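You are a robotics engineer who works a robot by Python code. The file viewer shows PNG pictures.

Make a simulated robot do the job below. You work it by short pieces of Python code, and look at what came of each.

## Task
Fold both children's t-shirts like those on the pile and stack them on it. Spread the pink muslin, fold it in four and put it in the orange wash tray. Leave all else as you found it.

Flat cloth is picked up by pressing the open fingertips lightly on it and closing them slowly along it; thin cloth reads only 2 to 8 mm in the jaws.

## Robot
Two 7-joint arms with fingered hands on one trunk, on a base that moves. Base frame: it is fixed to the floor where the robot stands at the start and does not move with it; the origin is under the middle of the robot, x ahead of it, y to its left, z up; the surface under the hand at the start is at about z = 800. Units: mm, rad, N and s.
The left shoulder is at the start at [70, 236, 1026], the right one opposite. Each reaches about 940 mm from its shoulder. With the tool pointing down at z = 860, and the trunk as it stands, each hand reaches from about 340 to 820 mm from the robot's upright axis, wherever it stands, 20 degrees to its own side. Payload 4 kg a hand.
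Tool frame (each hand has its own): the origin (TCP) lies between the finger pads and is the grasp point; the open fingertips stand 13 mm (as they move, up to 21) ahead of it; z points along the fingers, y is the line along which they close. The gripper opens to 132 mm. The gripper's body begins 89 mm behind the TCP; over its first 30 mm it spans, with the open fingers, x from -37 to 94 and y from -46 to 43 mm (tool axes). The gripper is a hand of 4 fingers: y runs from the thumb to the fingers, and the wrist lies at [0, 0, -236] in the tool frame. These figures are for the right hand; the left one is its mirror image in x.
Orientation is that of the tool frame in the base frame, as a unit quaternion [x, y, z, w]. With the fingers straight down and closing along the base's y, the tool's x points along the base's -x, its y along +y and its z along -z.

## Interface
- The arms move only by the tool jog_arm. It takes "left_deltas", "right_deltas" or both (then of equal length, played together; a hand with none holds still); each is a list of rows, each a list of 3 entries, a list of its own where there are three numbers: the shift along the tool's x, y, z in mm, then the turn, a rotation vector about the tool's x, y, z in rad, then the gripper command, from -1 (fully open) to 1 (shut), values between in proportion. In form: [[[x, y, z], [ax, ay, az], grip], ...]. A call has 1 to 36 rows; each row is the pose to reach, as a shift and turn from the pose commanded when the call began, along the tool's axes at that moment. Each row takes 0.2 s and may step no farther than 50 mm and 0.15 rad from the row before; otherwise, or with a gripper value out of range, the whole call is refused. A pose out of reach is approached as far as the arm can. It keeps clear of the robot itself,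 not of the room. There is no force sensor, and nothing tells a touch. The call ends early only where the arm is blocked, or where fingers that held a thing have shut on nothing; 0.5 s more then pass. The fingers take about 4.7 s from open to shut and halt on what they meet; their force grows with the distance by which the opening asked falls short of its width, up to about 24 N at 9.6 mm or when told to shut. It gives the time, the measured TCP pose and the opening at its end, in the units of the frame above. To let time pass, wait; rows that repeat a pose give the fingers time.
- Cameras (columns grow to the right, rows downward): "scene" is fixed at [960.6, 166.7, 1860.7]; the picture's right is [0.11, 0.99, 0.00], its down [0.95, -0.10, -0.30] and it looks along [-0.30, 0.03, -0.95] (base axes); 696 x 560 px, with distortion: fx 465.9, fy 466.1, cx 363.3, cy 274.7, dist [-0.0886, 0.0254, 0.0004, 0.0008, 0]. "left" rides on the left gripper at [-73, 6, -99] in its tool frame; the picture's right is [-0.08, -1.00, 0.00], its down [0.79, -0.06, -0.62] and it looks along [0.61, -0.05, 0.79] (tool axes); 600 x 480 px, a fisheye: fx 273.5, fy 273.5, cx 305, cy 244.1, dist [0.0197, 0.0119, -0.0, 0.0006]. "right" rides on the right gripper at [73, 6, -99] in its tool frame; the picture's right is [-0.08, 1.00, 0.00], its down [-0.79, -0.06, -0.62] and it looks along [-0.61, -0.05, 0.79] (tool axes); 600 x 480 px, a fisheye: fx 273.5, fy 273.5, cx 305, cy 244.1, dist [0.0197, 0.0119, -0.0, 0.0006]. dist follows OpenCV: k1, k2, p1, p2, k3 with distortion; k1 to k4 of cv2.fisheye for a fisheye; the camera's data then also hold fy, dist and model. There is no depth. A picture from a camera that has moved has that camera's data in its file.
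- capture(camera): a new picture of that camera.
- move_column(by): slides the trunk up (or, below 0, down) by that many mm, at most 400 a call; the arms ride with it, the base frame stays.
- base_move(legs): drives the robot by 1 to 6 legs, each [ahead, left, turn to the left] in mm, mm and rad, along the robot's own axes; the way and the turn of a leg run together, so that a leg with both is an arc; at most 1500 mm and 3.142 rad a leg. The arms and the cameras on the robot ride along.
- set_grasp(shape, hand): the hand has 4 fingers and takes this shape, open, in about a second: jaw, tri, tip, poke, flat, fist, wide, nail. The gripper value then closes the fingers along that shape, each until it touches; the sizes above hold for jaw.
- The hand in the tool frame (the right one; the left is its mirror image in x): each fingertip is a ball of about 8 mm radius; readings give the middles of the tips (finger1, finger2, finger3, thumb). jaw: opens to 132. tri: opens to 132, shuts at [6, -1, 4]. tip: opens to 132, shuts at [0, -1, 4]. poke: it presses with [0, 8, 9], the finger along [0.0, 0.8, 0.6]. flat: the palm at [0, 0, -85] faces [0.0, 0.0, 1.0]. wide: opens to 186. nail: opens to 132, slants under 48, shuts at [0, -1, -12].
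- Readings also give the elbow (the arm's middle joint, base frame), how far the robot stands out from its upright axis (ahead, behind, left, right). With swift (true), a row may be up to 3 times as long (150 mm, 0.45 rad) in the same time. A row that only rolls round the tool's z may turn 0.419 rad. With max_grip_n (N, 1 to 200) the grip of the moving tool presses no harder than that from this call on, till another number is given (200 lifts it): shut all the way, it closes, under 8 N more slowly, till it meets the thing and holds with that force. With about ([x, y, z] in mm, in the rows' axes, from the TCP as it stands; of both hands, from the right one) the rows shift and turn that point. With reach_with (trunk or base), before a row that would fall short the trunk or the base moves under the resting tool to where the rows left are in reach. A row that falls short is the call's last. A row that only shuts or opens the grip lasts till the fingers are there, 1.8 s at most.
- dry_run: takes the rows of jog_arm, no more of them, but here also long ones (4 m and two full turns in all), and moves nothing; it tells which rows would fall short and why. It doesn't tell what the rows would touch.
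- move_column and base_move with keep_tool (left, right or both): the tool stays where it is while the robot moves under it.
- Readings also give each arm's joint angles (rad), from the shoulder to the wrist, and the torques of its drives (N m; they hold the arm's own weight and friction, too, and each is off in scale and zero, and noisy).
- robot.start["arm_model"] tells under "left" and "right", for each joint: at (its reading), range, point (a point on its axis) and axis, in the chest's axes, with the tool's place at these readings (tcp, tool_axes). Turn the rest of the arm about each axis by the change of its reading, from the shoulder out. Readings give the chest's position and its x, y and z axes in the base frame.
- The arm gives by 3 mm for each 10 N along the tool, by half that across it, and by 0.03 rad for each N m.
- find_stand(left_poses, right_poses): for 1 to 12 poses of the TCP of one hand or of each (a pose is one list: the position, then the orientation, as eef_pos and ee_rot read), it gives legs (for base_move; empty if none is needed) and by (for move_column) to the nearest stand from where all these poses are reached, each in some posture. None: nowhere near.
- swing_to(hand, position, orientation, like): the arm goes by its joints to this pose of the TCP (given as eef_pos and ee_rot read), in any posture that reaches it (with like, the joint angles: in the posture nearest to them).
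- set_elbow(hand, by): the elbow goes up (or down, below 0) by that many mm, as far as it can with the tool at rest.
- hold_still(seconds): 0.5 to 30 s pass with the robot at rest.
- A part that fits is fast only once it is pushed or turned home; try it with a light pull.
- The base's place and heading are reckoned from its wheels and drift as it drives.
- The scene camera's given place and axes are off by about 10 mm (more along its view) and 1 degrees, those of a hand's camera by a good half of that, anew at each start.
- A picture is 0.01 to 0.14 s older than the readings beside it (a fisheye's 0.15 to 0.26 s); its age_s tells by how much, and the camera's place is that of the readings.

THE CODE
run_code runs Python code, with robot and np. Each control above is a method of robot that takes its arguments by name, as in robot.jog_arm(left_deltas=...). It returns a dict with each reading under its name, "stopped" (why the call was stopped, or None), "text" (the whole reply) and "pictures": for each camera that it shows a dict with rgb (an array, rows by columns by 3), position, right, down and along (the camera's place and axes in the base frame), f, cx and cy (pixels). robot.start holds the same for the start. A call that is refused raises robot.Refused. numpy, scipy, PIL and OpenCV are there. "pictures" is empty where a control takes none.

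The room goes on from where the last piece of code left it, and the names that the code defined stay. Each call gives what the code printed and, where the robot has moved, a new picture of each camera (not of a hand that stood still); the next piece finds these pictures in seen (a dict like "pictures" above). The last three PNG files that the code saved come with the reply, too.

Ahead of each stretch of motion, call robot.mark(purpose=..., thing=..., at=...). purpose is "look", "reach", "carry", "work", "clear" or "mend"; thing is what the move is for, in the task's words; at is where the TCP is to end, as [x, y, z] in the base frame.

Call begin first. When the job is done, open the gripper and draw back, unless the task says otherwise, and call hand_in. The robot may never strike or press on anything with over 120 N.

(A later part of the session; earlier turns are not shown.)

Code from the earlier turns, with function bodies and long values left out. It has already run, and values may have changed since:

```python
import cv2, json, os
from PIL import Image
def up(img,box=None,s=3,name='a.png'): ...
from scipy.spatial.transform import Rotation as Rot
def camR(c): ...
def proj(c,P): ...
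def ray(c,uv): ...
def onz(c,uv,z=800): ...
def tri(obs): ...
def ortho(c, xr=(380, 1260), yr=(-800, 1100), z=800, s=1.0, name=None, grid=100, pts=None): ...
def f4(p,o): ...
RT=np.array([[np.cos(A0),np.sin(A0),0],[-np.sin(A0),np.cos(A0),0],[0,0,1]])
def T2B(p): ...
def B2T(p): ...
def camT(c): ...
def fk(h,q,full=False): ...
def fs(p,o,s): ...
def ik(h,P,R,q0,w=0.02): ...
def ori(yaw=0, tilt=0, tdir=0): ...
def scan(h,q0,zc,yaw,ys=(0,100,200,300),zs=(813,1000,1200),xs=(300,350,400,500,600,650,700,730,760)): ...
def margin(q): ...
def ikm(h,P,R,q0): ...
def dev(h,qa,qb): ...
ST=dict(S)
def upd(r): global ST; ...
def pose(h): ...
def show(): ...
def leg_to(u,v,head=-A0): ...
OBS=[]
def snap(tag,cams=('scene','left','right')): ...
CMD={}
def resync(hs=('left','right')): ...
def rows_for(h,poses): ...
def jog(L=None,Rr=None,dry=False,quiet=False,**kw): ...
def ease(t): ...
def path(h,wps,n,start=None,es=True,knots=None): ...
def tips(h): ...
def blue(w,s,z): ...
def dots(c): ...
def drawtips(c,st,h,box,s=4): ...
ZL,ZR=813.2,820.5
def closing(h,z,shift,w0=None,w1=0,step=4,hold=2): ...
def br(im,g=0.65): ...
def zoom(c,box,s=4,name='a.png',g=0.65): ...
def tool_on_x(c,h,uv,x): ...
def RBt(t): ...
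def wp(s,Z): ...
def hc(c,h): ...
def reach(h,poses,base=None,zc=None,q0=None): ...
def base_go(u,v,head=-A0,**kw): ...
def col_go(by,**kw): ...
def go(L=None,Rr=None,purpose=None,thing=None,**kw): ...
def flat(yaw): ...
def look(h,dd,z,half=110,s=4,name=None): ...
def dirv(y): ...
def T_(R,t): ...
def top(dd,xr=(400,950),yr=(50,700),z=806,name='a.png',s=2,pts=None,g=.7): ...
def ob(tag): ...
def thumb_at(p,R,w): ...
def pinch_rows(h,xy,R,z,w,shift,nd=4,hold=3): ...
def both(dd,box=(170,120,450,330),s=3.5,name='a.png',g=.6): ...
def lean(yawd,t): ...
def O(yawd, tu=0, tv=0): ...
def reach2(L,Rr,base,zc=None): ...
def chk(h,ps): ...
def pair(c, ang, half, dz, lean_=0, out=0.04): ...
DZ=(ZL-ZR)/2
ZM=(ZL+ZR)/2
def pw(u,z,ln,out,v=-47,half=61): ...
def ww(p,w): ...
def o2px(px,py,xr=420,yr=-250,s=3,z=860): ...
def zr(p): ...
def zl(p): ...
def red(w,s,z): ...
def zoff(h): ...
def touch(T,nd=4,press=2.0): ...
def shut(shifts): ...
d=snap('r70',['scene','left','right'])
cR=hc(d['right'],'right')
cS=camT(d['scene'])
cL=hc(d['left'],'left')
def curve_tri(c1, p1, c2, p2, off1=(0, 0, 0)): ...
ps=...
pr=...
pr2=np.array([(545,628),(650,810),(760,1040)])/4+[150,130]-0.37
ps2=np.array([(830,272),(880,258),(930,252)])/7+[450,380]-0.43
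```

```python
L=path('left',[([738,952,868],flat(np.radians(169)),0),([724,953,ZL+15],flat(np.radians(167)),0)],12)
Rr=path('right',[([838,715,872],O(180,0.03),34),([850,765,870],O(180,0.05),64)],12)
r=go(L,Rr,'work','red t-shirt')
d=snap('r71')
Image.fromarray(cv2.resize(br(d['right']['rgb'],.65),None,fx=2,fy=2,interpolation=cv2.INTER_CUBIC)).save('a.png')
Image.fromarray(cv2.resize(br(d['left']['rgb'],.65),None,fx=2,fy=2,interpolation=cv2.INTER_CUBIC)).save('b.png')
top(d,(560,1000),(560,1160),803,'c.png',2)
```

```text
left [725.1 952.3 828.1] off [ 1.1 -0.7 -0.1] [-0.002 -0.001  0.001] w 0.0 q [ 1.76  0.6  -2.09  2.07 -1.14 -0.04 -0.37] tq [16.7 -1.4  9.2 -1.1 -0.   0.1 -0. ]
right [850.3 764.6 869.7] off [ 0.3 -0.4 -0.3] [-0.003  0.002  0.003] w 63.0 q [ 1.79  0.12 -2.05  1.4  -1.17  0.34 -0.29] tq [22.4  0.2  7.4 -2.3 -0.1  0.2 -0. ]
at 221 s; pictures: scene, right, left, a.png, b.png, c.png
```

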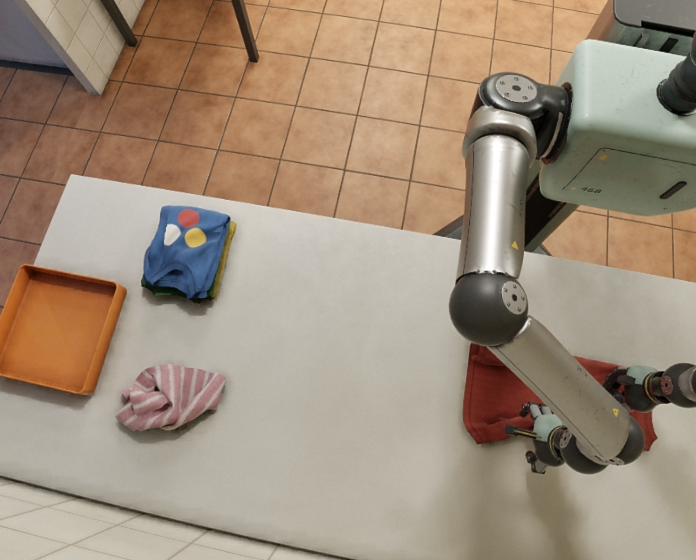

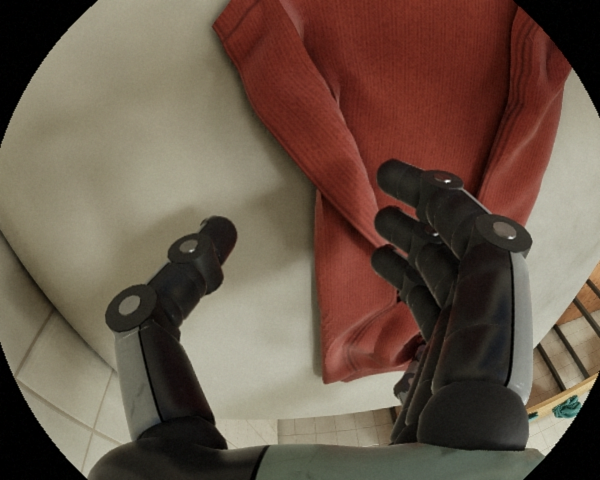

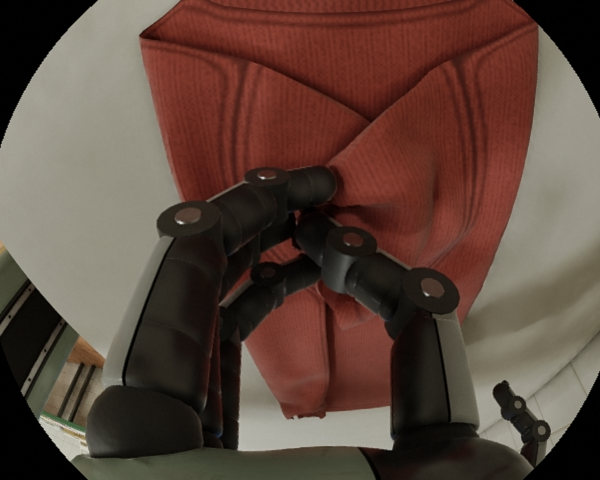

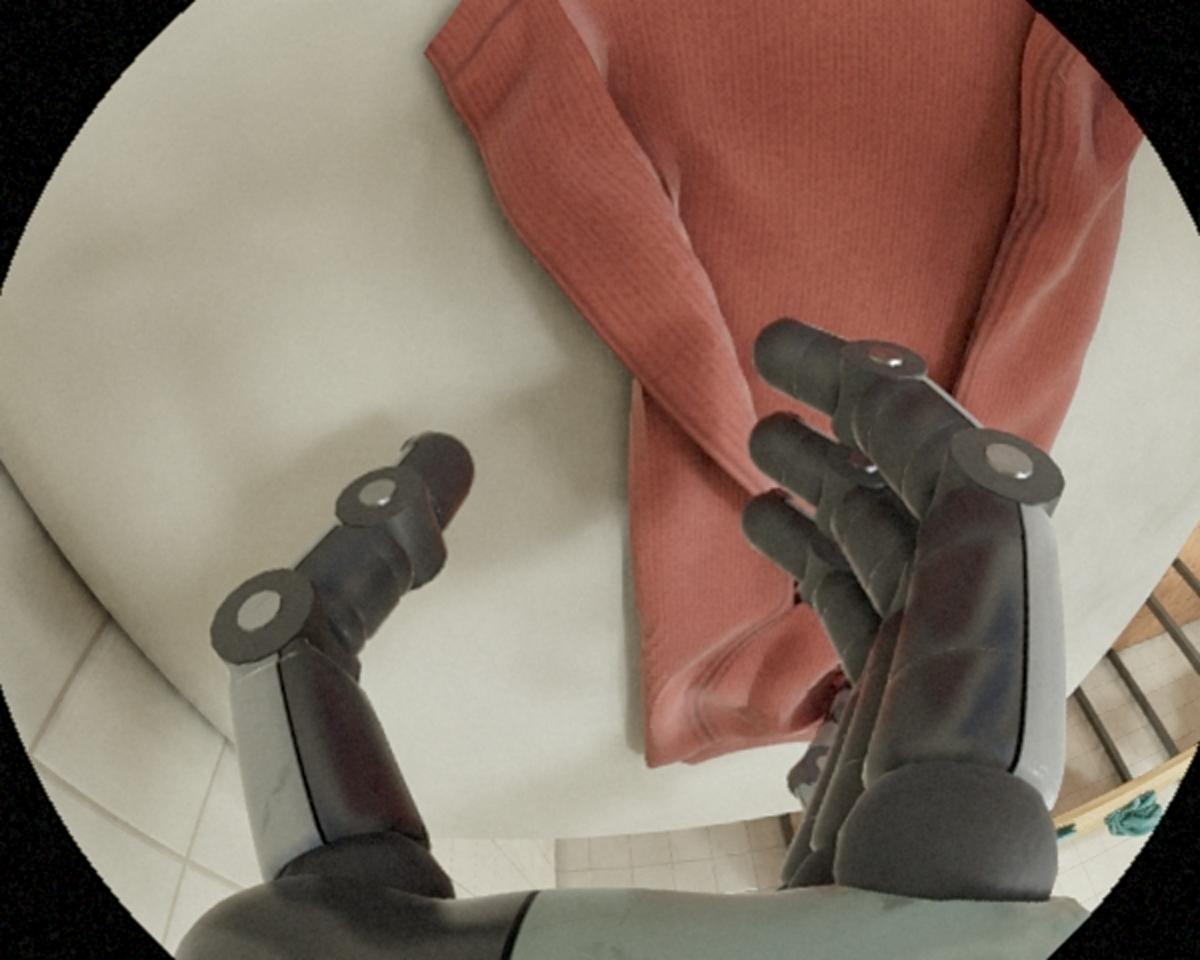

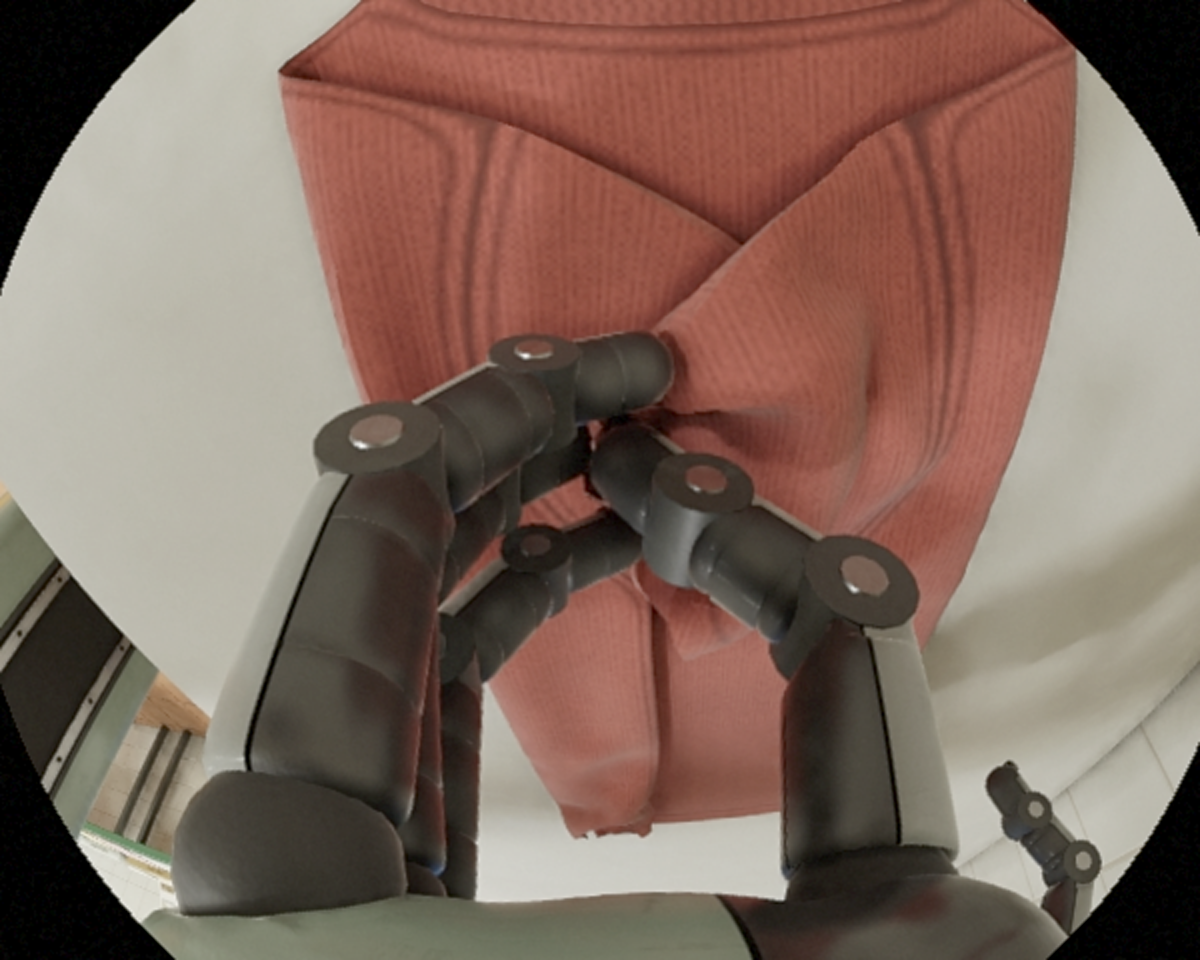

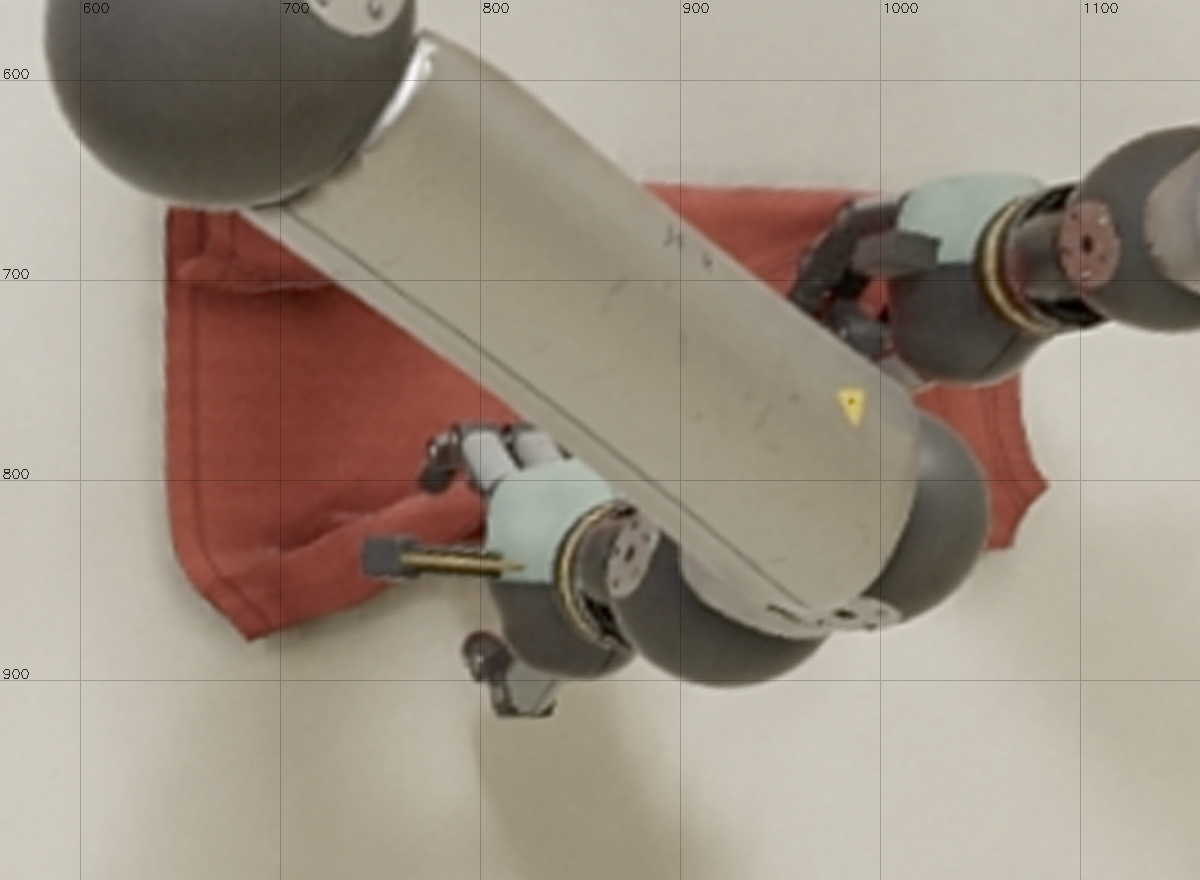

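```python
cR=hc(d['right'],'right'); cS=camT(d['scene'])
S=np.array([(880,684),(872,704),(864,732),(856,752),(850,762)],float)
ps=proj(cS,np.c_[S,np.full(len(S),803)])
pr=np.array([(424,52),(470,130),(500,205),(530,250),(635,378),(700,445),(760,500)])/2-0.25
np.set_printoptions(suppress=True)
print(curve_tri(cS,ps,cR,pr,(8,-17,0)))
S=np.array([(836,690),(818,725),(806,765)],float)
ps=proj(cS,np.c_[S,np.full(len(S),803)])
pr=np.array([(560,0),(605,90),(675,215),(730,330),(758,420)])/2-0.25
print(curve_tri(cS,ps,cR,pr,(8,-17,0)))
look('right',d,818,120,4,'a.png')
top(d,(760,920),(620,820),803,'b.png',5)
```

```text
[[888.  665.8 808.    3. ]
 [880.  679.7 831.5   0.1]
 [872.2 707.9 828.    0.1]
 [864.2 730.9 816.5   0.3]
 [858.4 740.  819.    0.2]]
[[843.7 674.9 795.    2.1]
 [825.6 710.2 795.    6. ]
 [814.4 746.1 809.    0.1]]
at 221 s; pictures: a.png, b.png
```

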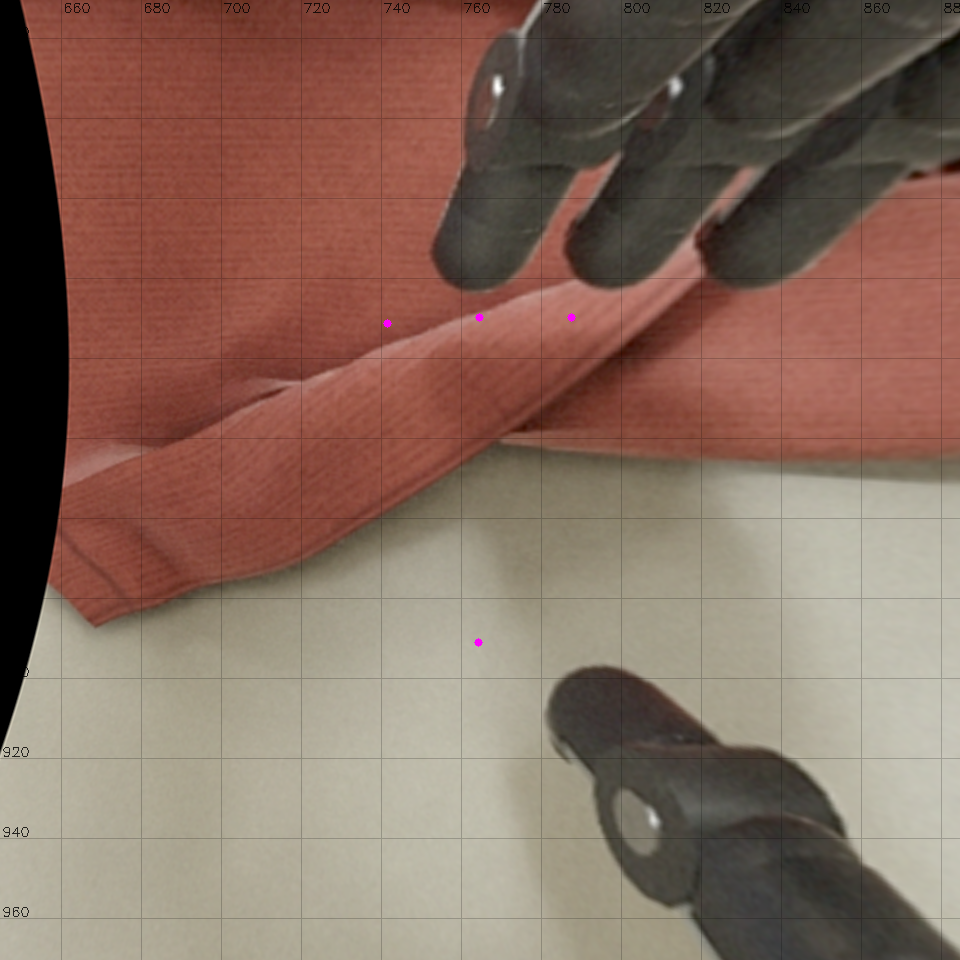

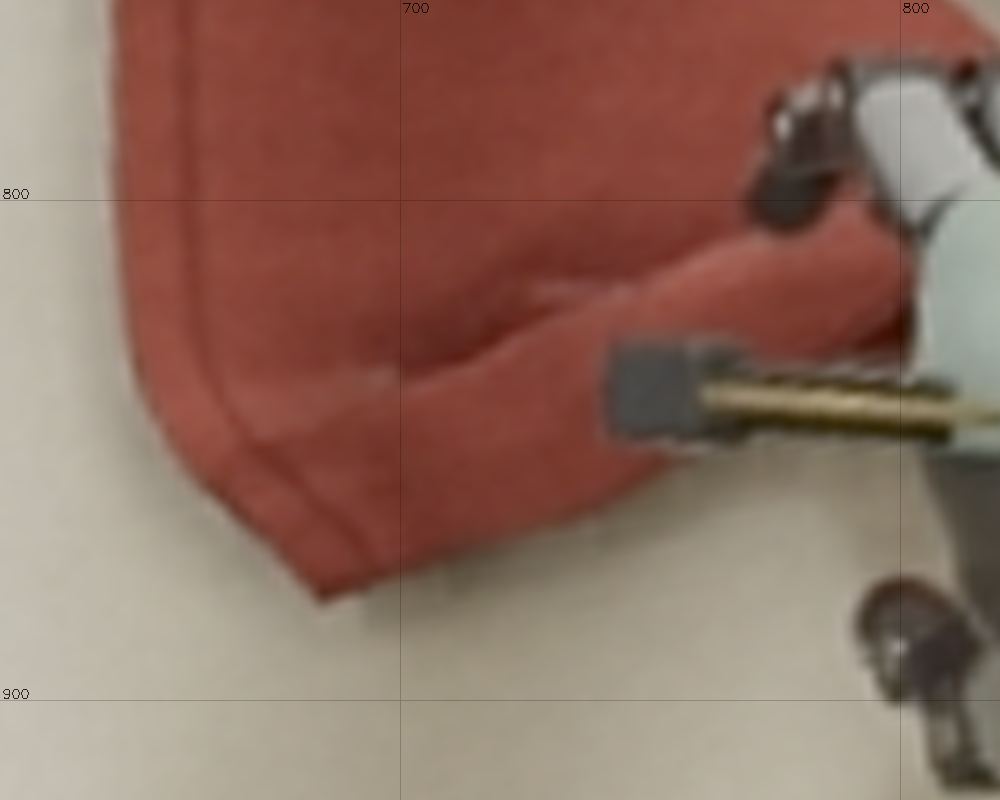

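```python
def in_tool(h,dd,st,uv,x):
    c=hc(dd[h],h); P=B2T(np.array(st[h+'_eef_pos'])); R=RT.T@Rot.from_quat(st[h+'_ee_rot']).as_matrix()
    o=R.T@(c['position']-P); r=ray(c,uv)@R
    return (o+r*((x-o[0])/r[:,0])[:,None]).round(1)
print([k for k in ST.keys() if 'right' in k])
o70=[o for o in OBS if o[0]=='r70'][-1]; o71=[o for o in OBS if o[0]=='r71'][-1]
try:
    print('shut thumb',in_tool('right',o70[2],o70[1],np.array([(519,483),(365,578)])/2,10))
    print('shut finger',in_tool('right',o70[2],o70[1],np.array([(712,352),(864,437)])/2,33))
    print('63 thumb',in_tool('right',o71[2],o71[1],np.array([(377,492),(259,610)])/2,10))
    print('63 finger',in_tool('right',o71[2],o71[1],np.array([(885,360),(1008,460)])/2,33))
except Exception as e: print(e)
n_=np.r_[dirv(np.radians(203)),0]; E=np.array([873,705,813.]); Rs=lean(203,-0.48)
p0=thumb_at(E-22*n_,Rs,32); p1=thumb_at(E+8*n_,Rs,18); p2=thumb_at(E+16*n_+[0,0,4],Rs,0)
print(p0[0],p1[0],p2[0])
reach('right',[p0,p1,p2,([835,675,866],lean(192,0),0),([782,666,824],lean(182,0.4),0)])
```

```text
['right_eef_pos', 'right_ee_rot', 'right_grip_width', 'right_shape', 'right_fingertips', 'right_joint angles', 'right_joint torques', 'right_elbow', "right joints allow a turn about the tool's z of", 'stopped in row 13 (right hand)', 'stopped in row 10 (right hand)']
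shut thumb [[ 10.  -16.  -18.3]
 [ 10.  -39.8 -41.9]]
shut finger [[ 33.   20.1 -15.8]
 [ 33.   36.1 -43.4]]
63 thumb [[ 10.  -45.9 -18.3]
 [ 10.  -59.1 -49.6]]
63 finger [[ 33.   49.8 -20.5]
 [ 33.   55.8 -50.1]]
[873.72282525 705.30682111 828.55423826] [851.82306156 696.01092295 825.32178403] [851.80737092 696.00426267 825.16577145]
right [(27.3, 0.02), (12.4, 0.02), (12.4, 0.02), (0.0, 0.35), (0.0, 0.34)]
at 221 s; pictures: none, as the robot has not moved
```

```python
x,y,th=ST['robot x, y, heading']; b=B2T([x,y,0])[:2]; print(b)
for zc in (1221,1150):
  for yw in (180,195,205,220):
    s=''
    for t in (0.2,0.3,0.4,0.5):
        n_=np.r_[dirv(np.radians(yw)),0]; p0=thumb_at(E-22*n_,lean(yw,-t),32)
        q,e=ikm('right',p0[0]-np.r_[b,zc],p0[1],np.array(ST['right_joint angles'])); s+=' | t%.1f e%.1f m%.2f j4 %.2f j6 %.2f j7 %.2f'%(t,e,margin(q),q[3],q[5],q[6])
    print(zc,yw,s)
print([j['range'] for j in robot.start['arm_model']['right']['joints']] if 'joints' in robot.start['arm_model']['right'] else robot.start['arm_model']['right'])
```

```text
[295.40360624 794.84146181]
1221 180  | t0.2 e0.0 m0.31 j4 1.11 j6 0.55 j7 -0.54 | t0.3 e0.0 m0.21 j4 0.94 j6 0.79 j7 -0.61 | t0.4 e1.5 m0.02 j4 0.63 j6 1.08 j7 -0.82 | t0.5 e23.5 m0.02 j4 0.65 j6 1.12 j7 -0.84
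1221 195  | t0.2 e0.0 m0.30 j4 1.10 j6 0.55 j7 -0.79 | t0.3 e0.0 m0.15 j4 0.91 j6 0.81 j7 -0.86 | t0.4 e7.6 m0.02 j4 0.59 j6 1.01 j7 -1.12 | t0.5 e30.9 m0.02 j4 0.62 j6 1.03 j7 -1.15
1221 205  | t0.2 e0.0 m0.29 j4 1.10 j6 0.54 j7 -0.95 | t0.3 e0.0 m0.13 j4 0.90 j6 0.79 j7 -1.02 | t0.4 e8.6 m0.02 j4 0.57 j6 0.95 j7 -1.31 | t0.5 e32.1 m0.02 j4 0.62 j6 0.96 j7 -1.30
1221 220  | t0.2 e0.0 m0.27 j4 1.11 j6 0.50 j7 -1.18 | t0.3 e0.0 m0.14 j4 0.93 j6 0.72 j7 -1.25 | t0.4 e5.8 m0.02 j4 0.58 j6 0.87 j7 -1.52 | t0.5 e29.2 m0.02 j4 0.67 j6 0.86 j7 -1.48
1150 180  | t0.2 e0.0 m0.31 j4 1.22 j6 0.67 j7 -0.48 | t0.3 e0.0 m0.18 j4 1.06 j6 0.89 j7 -0.56 | t0.4 e0.2 m0.02 j4 0.81 j6 1.14 j7 -0.76 | t0.5 e21.6 m0.02 j4 0.75 j6 1.19 j7 -0.88
1150 195  | t0.2 e0.0 m0.28 j4 1.20 j6 0.68 j7 -0.74 | t0.3 e0.0 m0.13 j4 1.04 j6 0.90 j7 -0.82 | t0.4 e5.3 m0.02 j4 0.70 j6 1.08 j7 -1.15 | t0.5 e29.1 m0.02 j4 0.76 j6 1.11 j7 -1.14
1150 205  | t0.2 e0.0 m0.27 j4 1.20 j6 0.67 j7 -0.90 | t0.3 e0.0 m0.11 j4 1.04 j6 0.89 j7 -0.98 | t0.4 e6.5 m0.02 j4 0.73 j6 1.03 j7 -1.28 | t0.5 e30.8 m0.02 j4 0.79 j6 1.05 j7 -1.26
1150 220  | t0.2 e0.0 m0.26 j4 1.22 j6 0.63 j7 -1.14 | t0.3 e0.0 m0.11 j4 1.06 j6 0.83 j7 -1.21 | t0.4 e4.2 m0.02 j4 0.77 j6 0.96 j7 -1.48 | t0.5 e28.4 m0.02 j4 0.83 j6 0.96 j7 -1.45
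{'at': [2.75535, 0.33301, -2.23018, 1.73346, -1.28509, 1.04109, 1.17112], 'range': [[-1.15192, 2.96706], [-0.40143, 2.56563], [-2.56563, 2.56563], [0.03491, 2.51327], [-1.46608, 1.46608], [-2.00713, 2.00713], [-3.00197, 3.00197]], 'point': [[67.2, -162.7, 0.4], [67.2, -236.0, 0.4], [104.1, -270.1, 91.7], [210.9, -326.2, 305.1], [393.0, -111.2, 295.5], [455.8, -137.3, 256.3], [456.4, -137.0, 201.3]], 'axis': [[0.0, -1.0, -0.0005], [0.9274, 0.0002, -0.3741], [0.3536, -0.3273, 0.8763], [-0.658, 0.5787, 0.4817], [0.4566, -0.202, 0.8664], [0.389, 0.9212, 0.0098], [0.0103, 0.0063, -0.9999]], 'slides': [False, False, False, False, False, False, False], 'tcp': [458.2, -135.8, 20.0], 'tool_axes': [[-0.9999, 0.0, -0.0103], [-0.0001, 1.0, 0.0063], [0.0103, 0.0063, -0.9999]]}
at 221 s; pictures: none, as the robot has not moved
```

```python
n_=np.r_[dirv(np.radians(200)),0]; E=np.array([874,703,812.]); Rs=lean(200,-0.32)
pa=thumb_at(E-24*n_+[0,8,22],Rs,50); p0=thumb_at(E-21*n_,Rs,46); p1=thumb_at(E+9*n_,Rs,34)
Rr=path('right',[pa,p0],9)
Rr+=path('right',[p1],6,start=p0)
r=go(None,Rr,'reach','red t-shirt')
d=snap('r72',['right','scene'])
zoom(d['right'],(120,60,480,350),3,'a.png')
top(d,(740,940),(600,820),803,'b.png',4)
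```

```text
right [844.2 691.9 826.7] off [1.5 0.3 2.4] [ 0.006 -0.003  0.004] w 33.7 q [ 1.73  0.02 -2.31  1.12 -1.21  0.66 -0.88] tq [20.2  0.5  4.4 -1.9 -0.4  0.2  0. ]
at 225 s; pictures: scene, right, a.png, b.png
```

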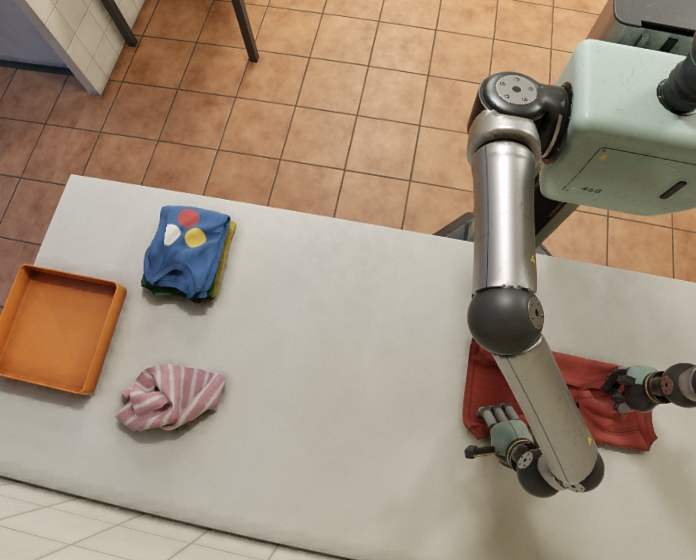

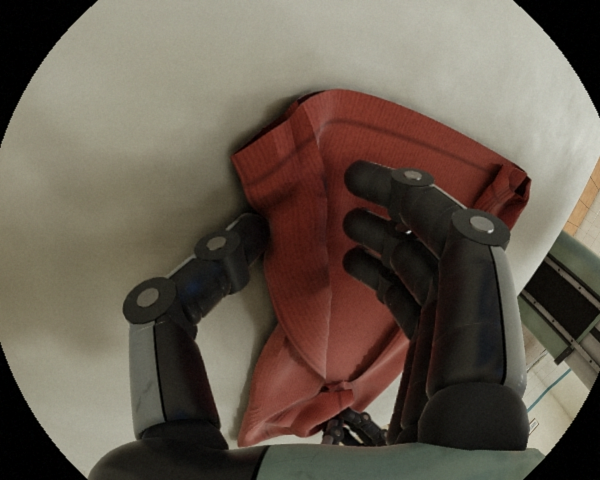

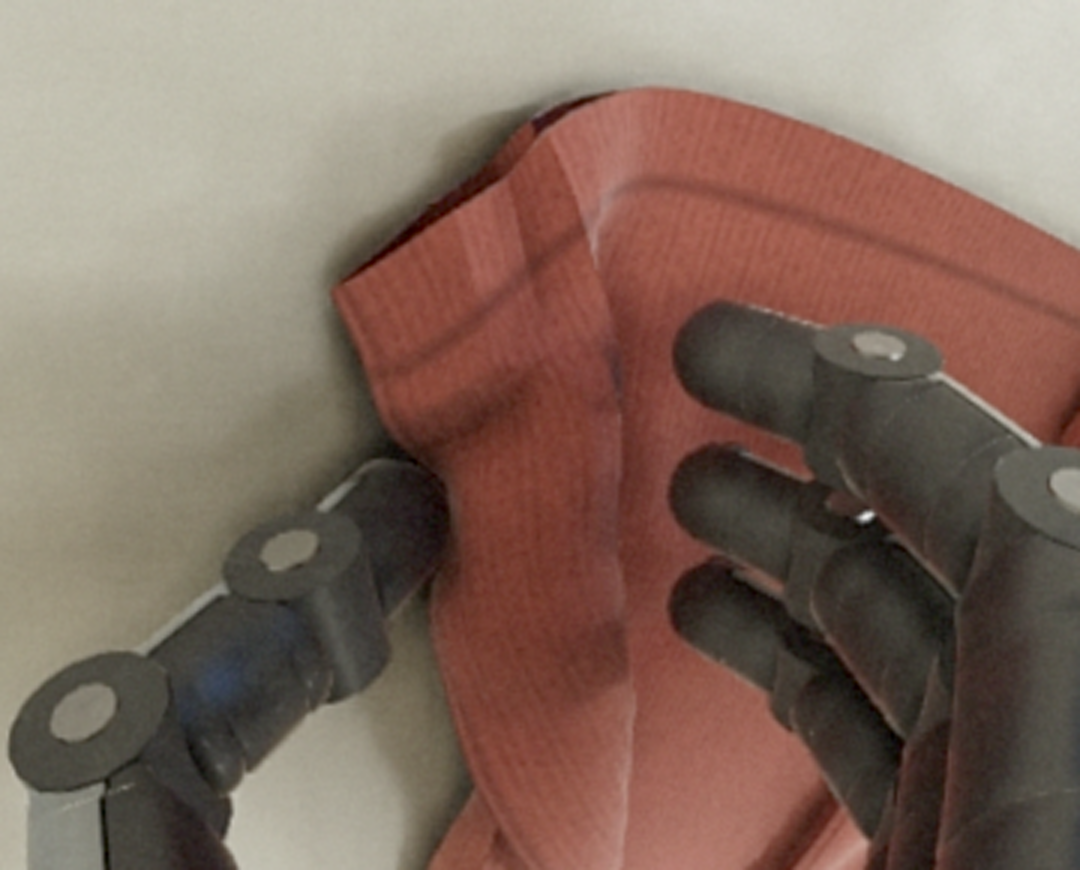

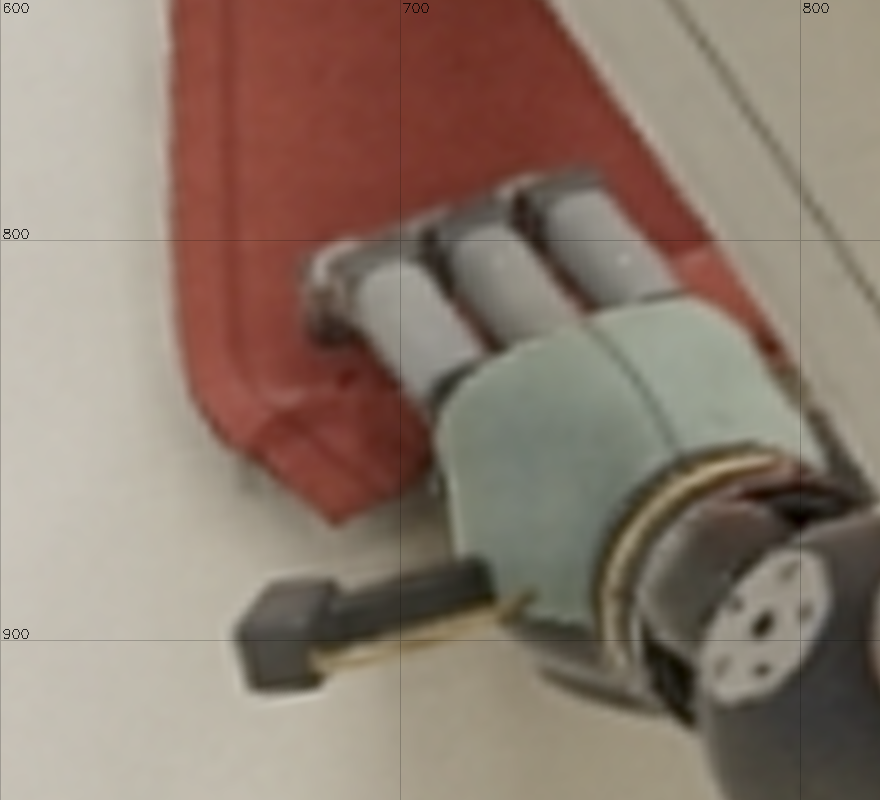

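```python
P,R=CMD['right']; y=R[:,1]
Rr=[(P+(-3*y+np.array([0,0,1.5]))*min(1,i/8),R,max(0,34-4*i)) for i in range(1,10)]; Rr+=[Rr[-1]]*2
r=go(None,Rr,'reach','red t-shirt')
print(tips('right'))
d=snap('r73',['right','scene'])
zoom(d['right'],(120,60,480,350),3,'a.png')
top(d,(740,940),(600,820),803,'b.png',4)
```

```text
right [846.  691.8 825. ] off [ 0.6 -0.8  0.2] [0.002 0.003 0.003] w 4.3 q [ 1.73  0.01 -2.32  1.1  -1.22  0.68 -0.89] tq [23.2  0.4  4.7 -3.1 -0.4  0.2 -0. ]
[[ 22.9   3.7   3.1]
 [  0.2  12.8   5.1]
 [-22.8   4.4   3. ]
 [ -0.1  -5.9   1.4]]
at 228 s; pictures: scene, right, a.png, b.png
```

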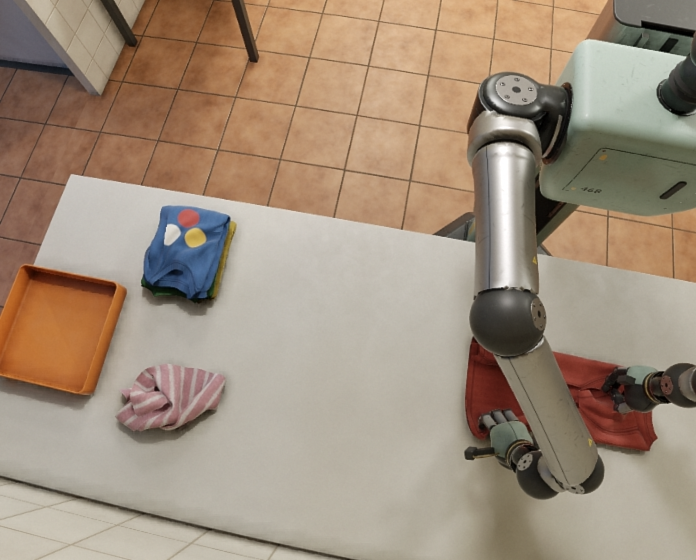

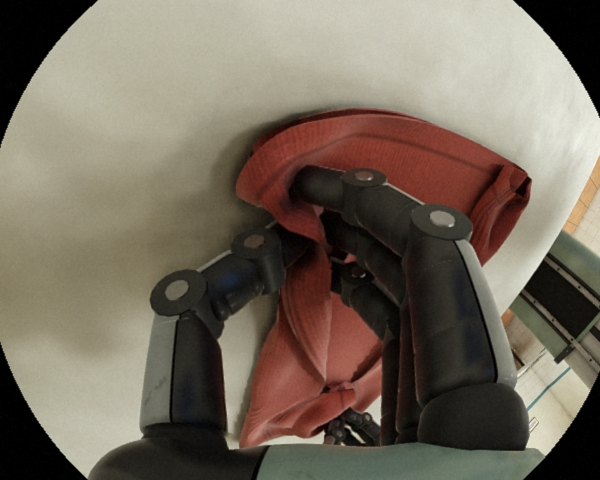

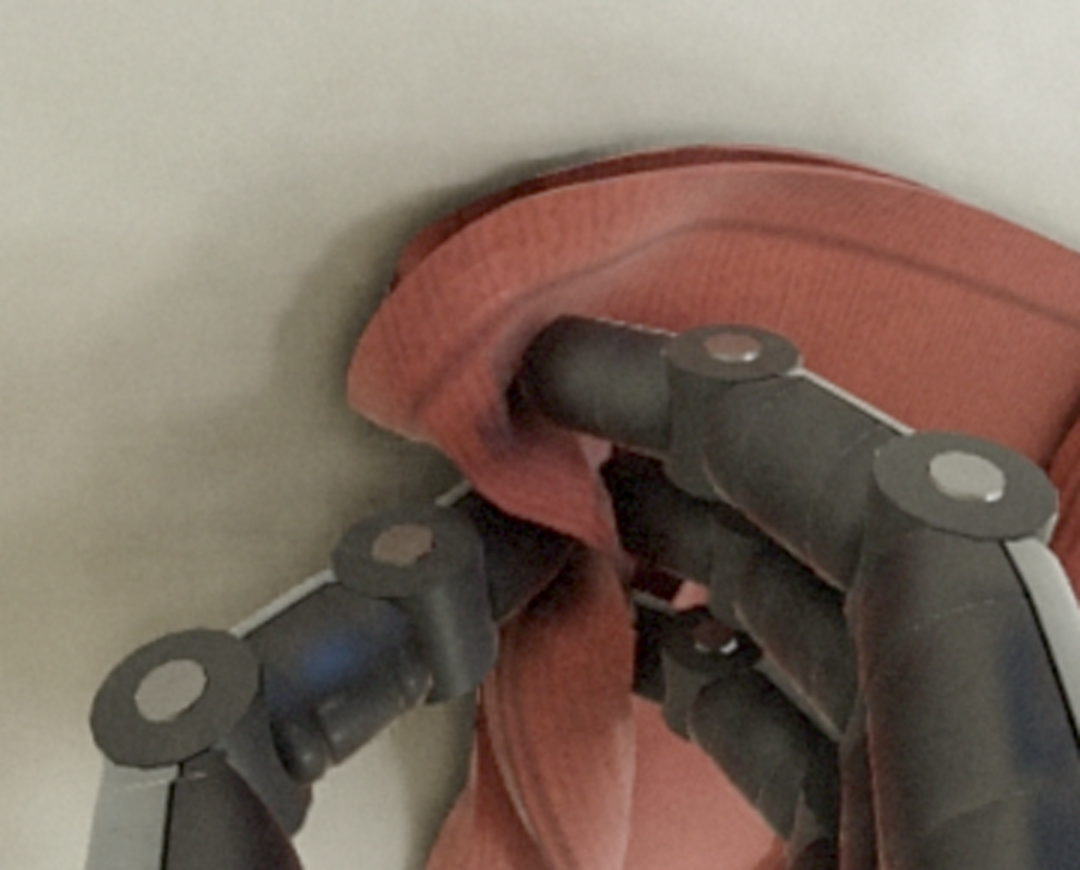

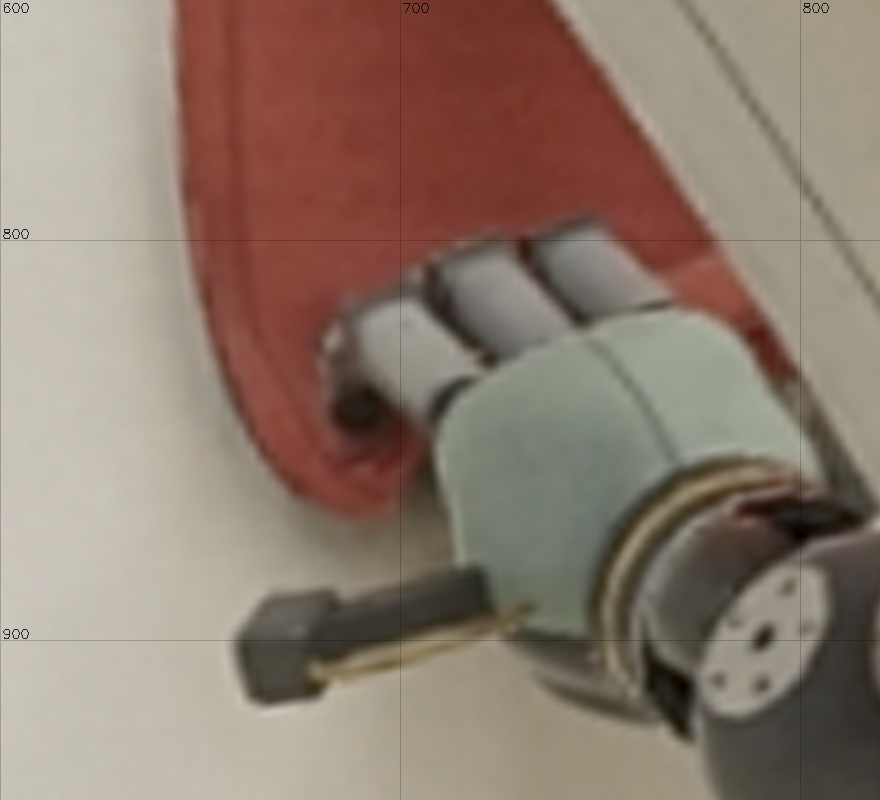

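```python
Rr=path('right',[([832,682,846],lean(193,-0.1),0),([810,674,843],lean(186,0.14),0),([794,670,828],lean(182,0.3),0)],11)
r=go(None,Rr,'work','red t-shirt')
d=snap('r74',['right','scene'])
zoom(d['right'],(120,60,480,400),3,'a.png')
top(d,(600,940),(580,920),803,'b.png',3)
```

```text
right [793.8 668.8 828.1] off [-0.2 -1.2  0.1] [ 0.002  0.004 -0.002] w 1.0 q [ 1.79  0.47 -2.16  2.04 -1.01 -0.33 -0.11] tq [18.  -1.1  6.9 -0.2  0.  -0.2 -0. ]
at 230 s; pictures: scene, right, a.png, b.png
```

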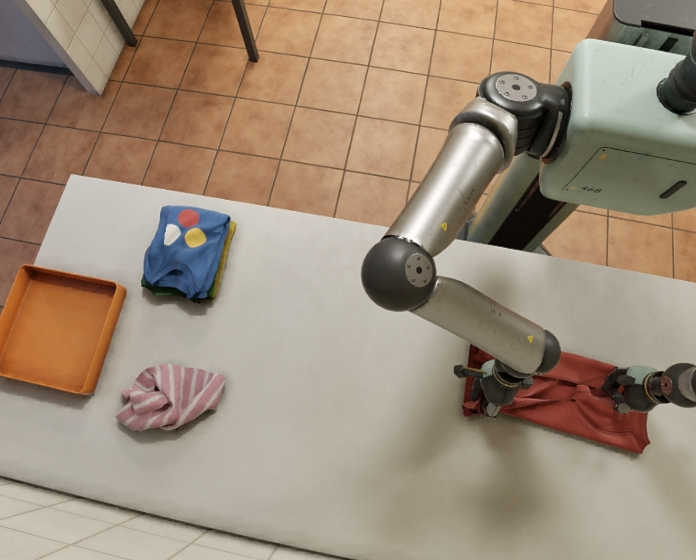

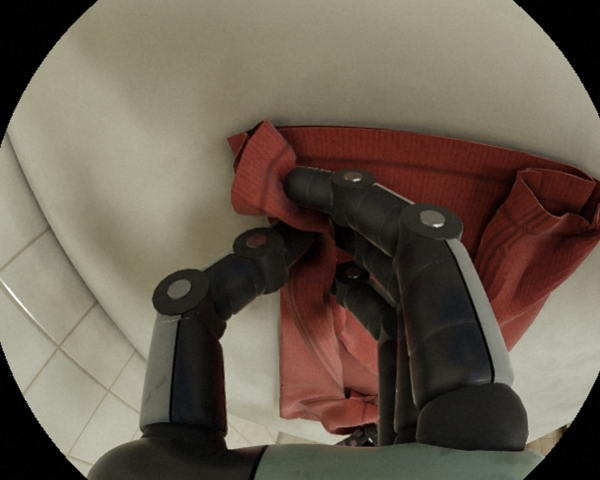

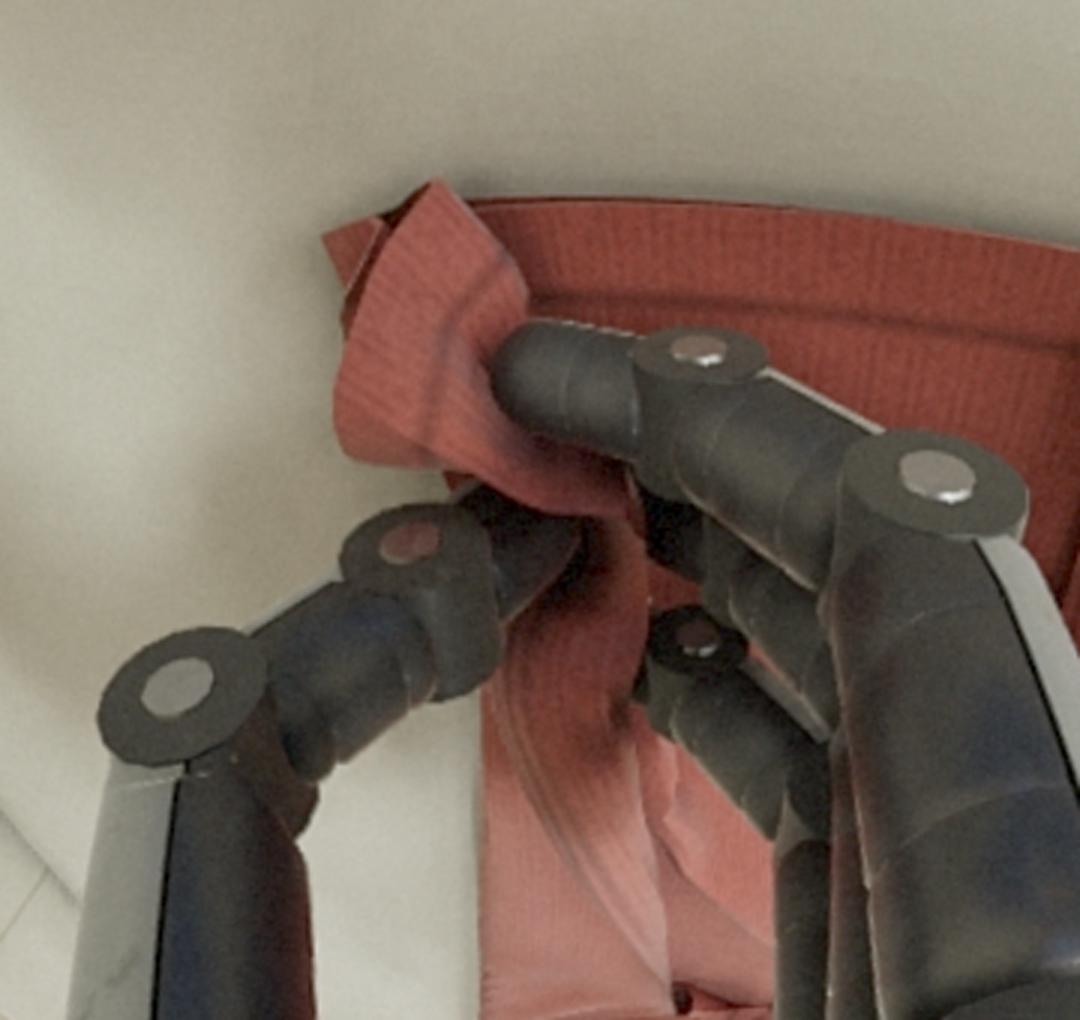

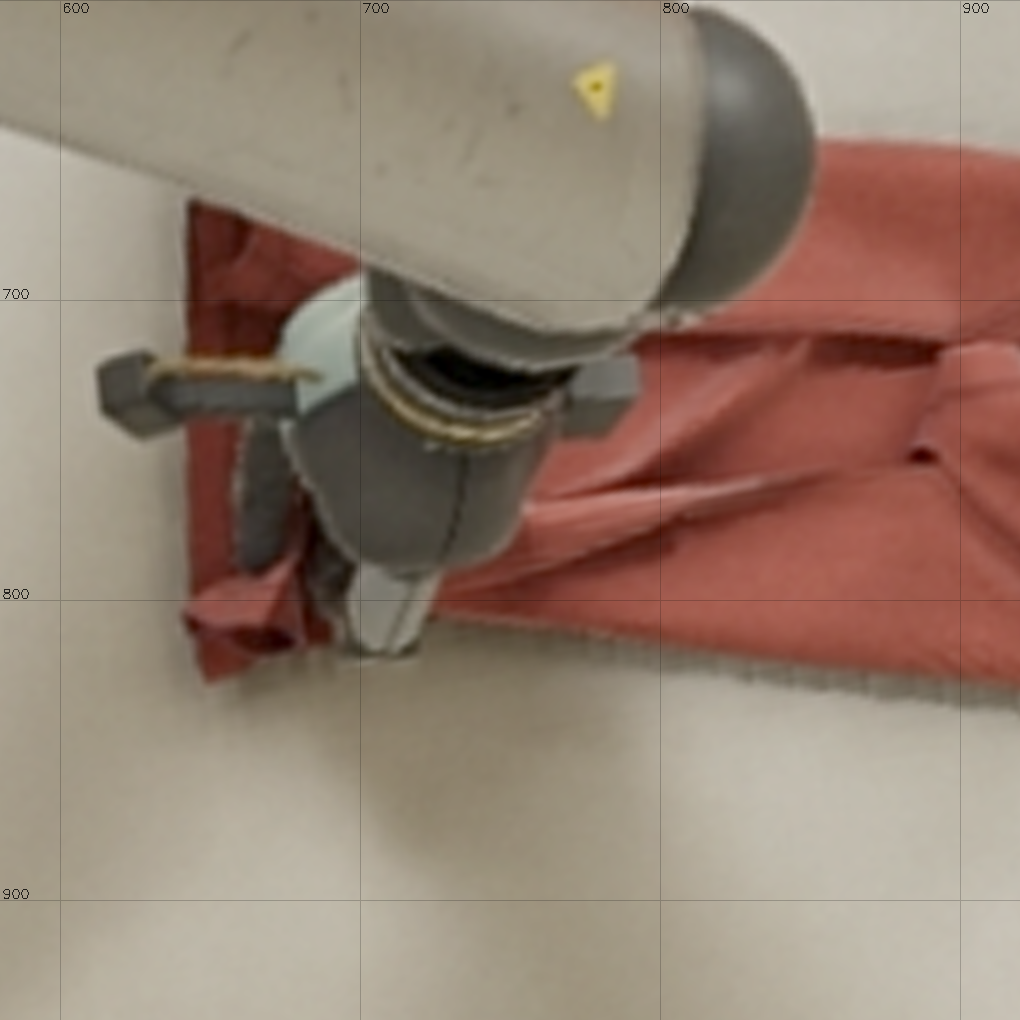

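```python
top(d,(560,1000),(560,1160),803,'a.png',2)
d2=snap('r74l',['left'])
Image.fromarray(cv2.resize(br(d2['left']['rgb'],.65),None,fx=2,fy=2,interpolation=cv2.INTER_CUBIC)).save('b.png')
look('right',d,810,150,3,'c.png')
```

```text
at 230 s; pictures: a.png, b.png, c.png
```

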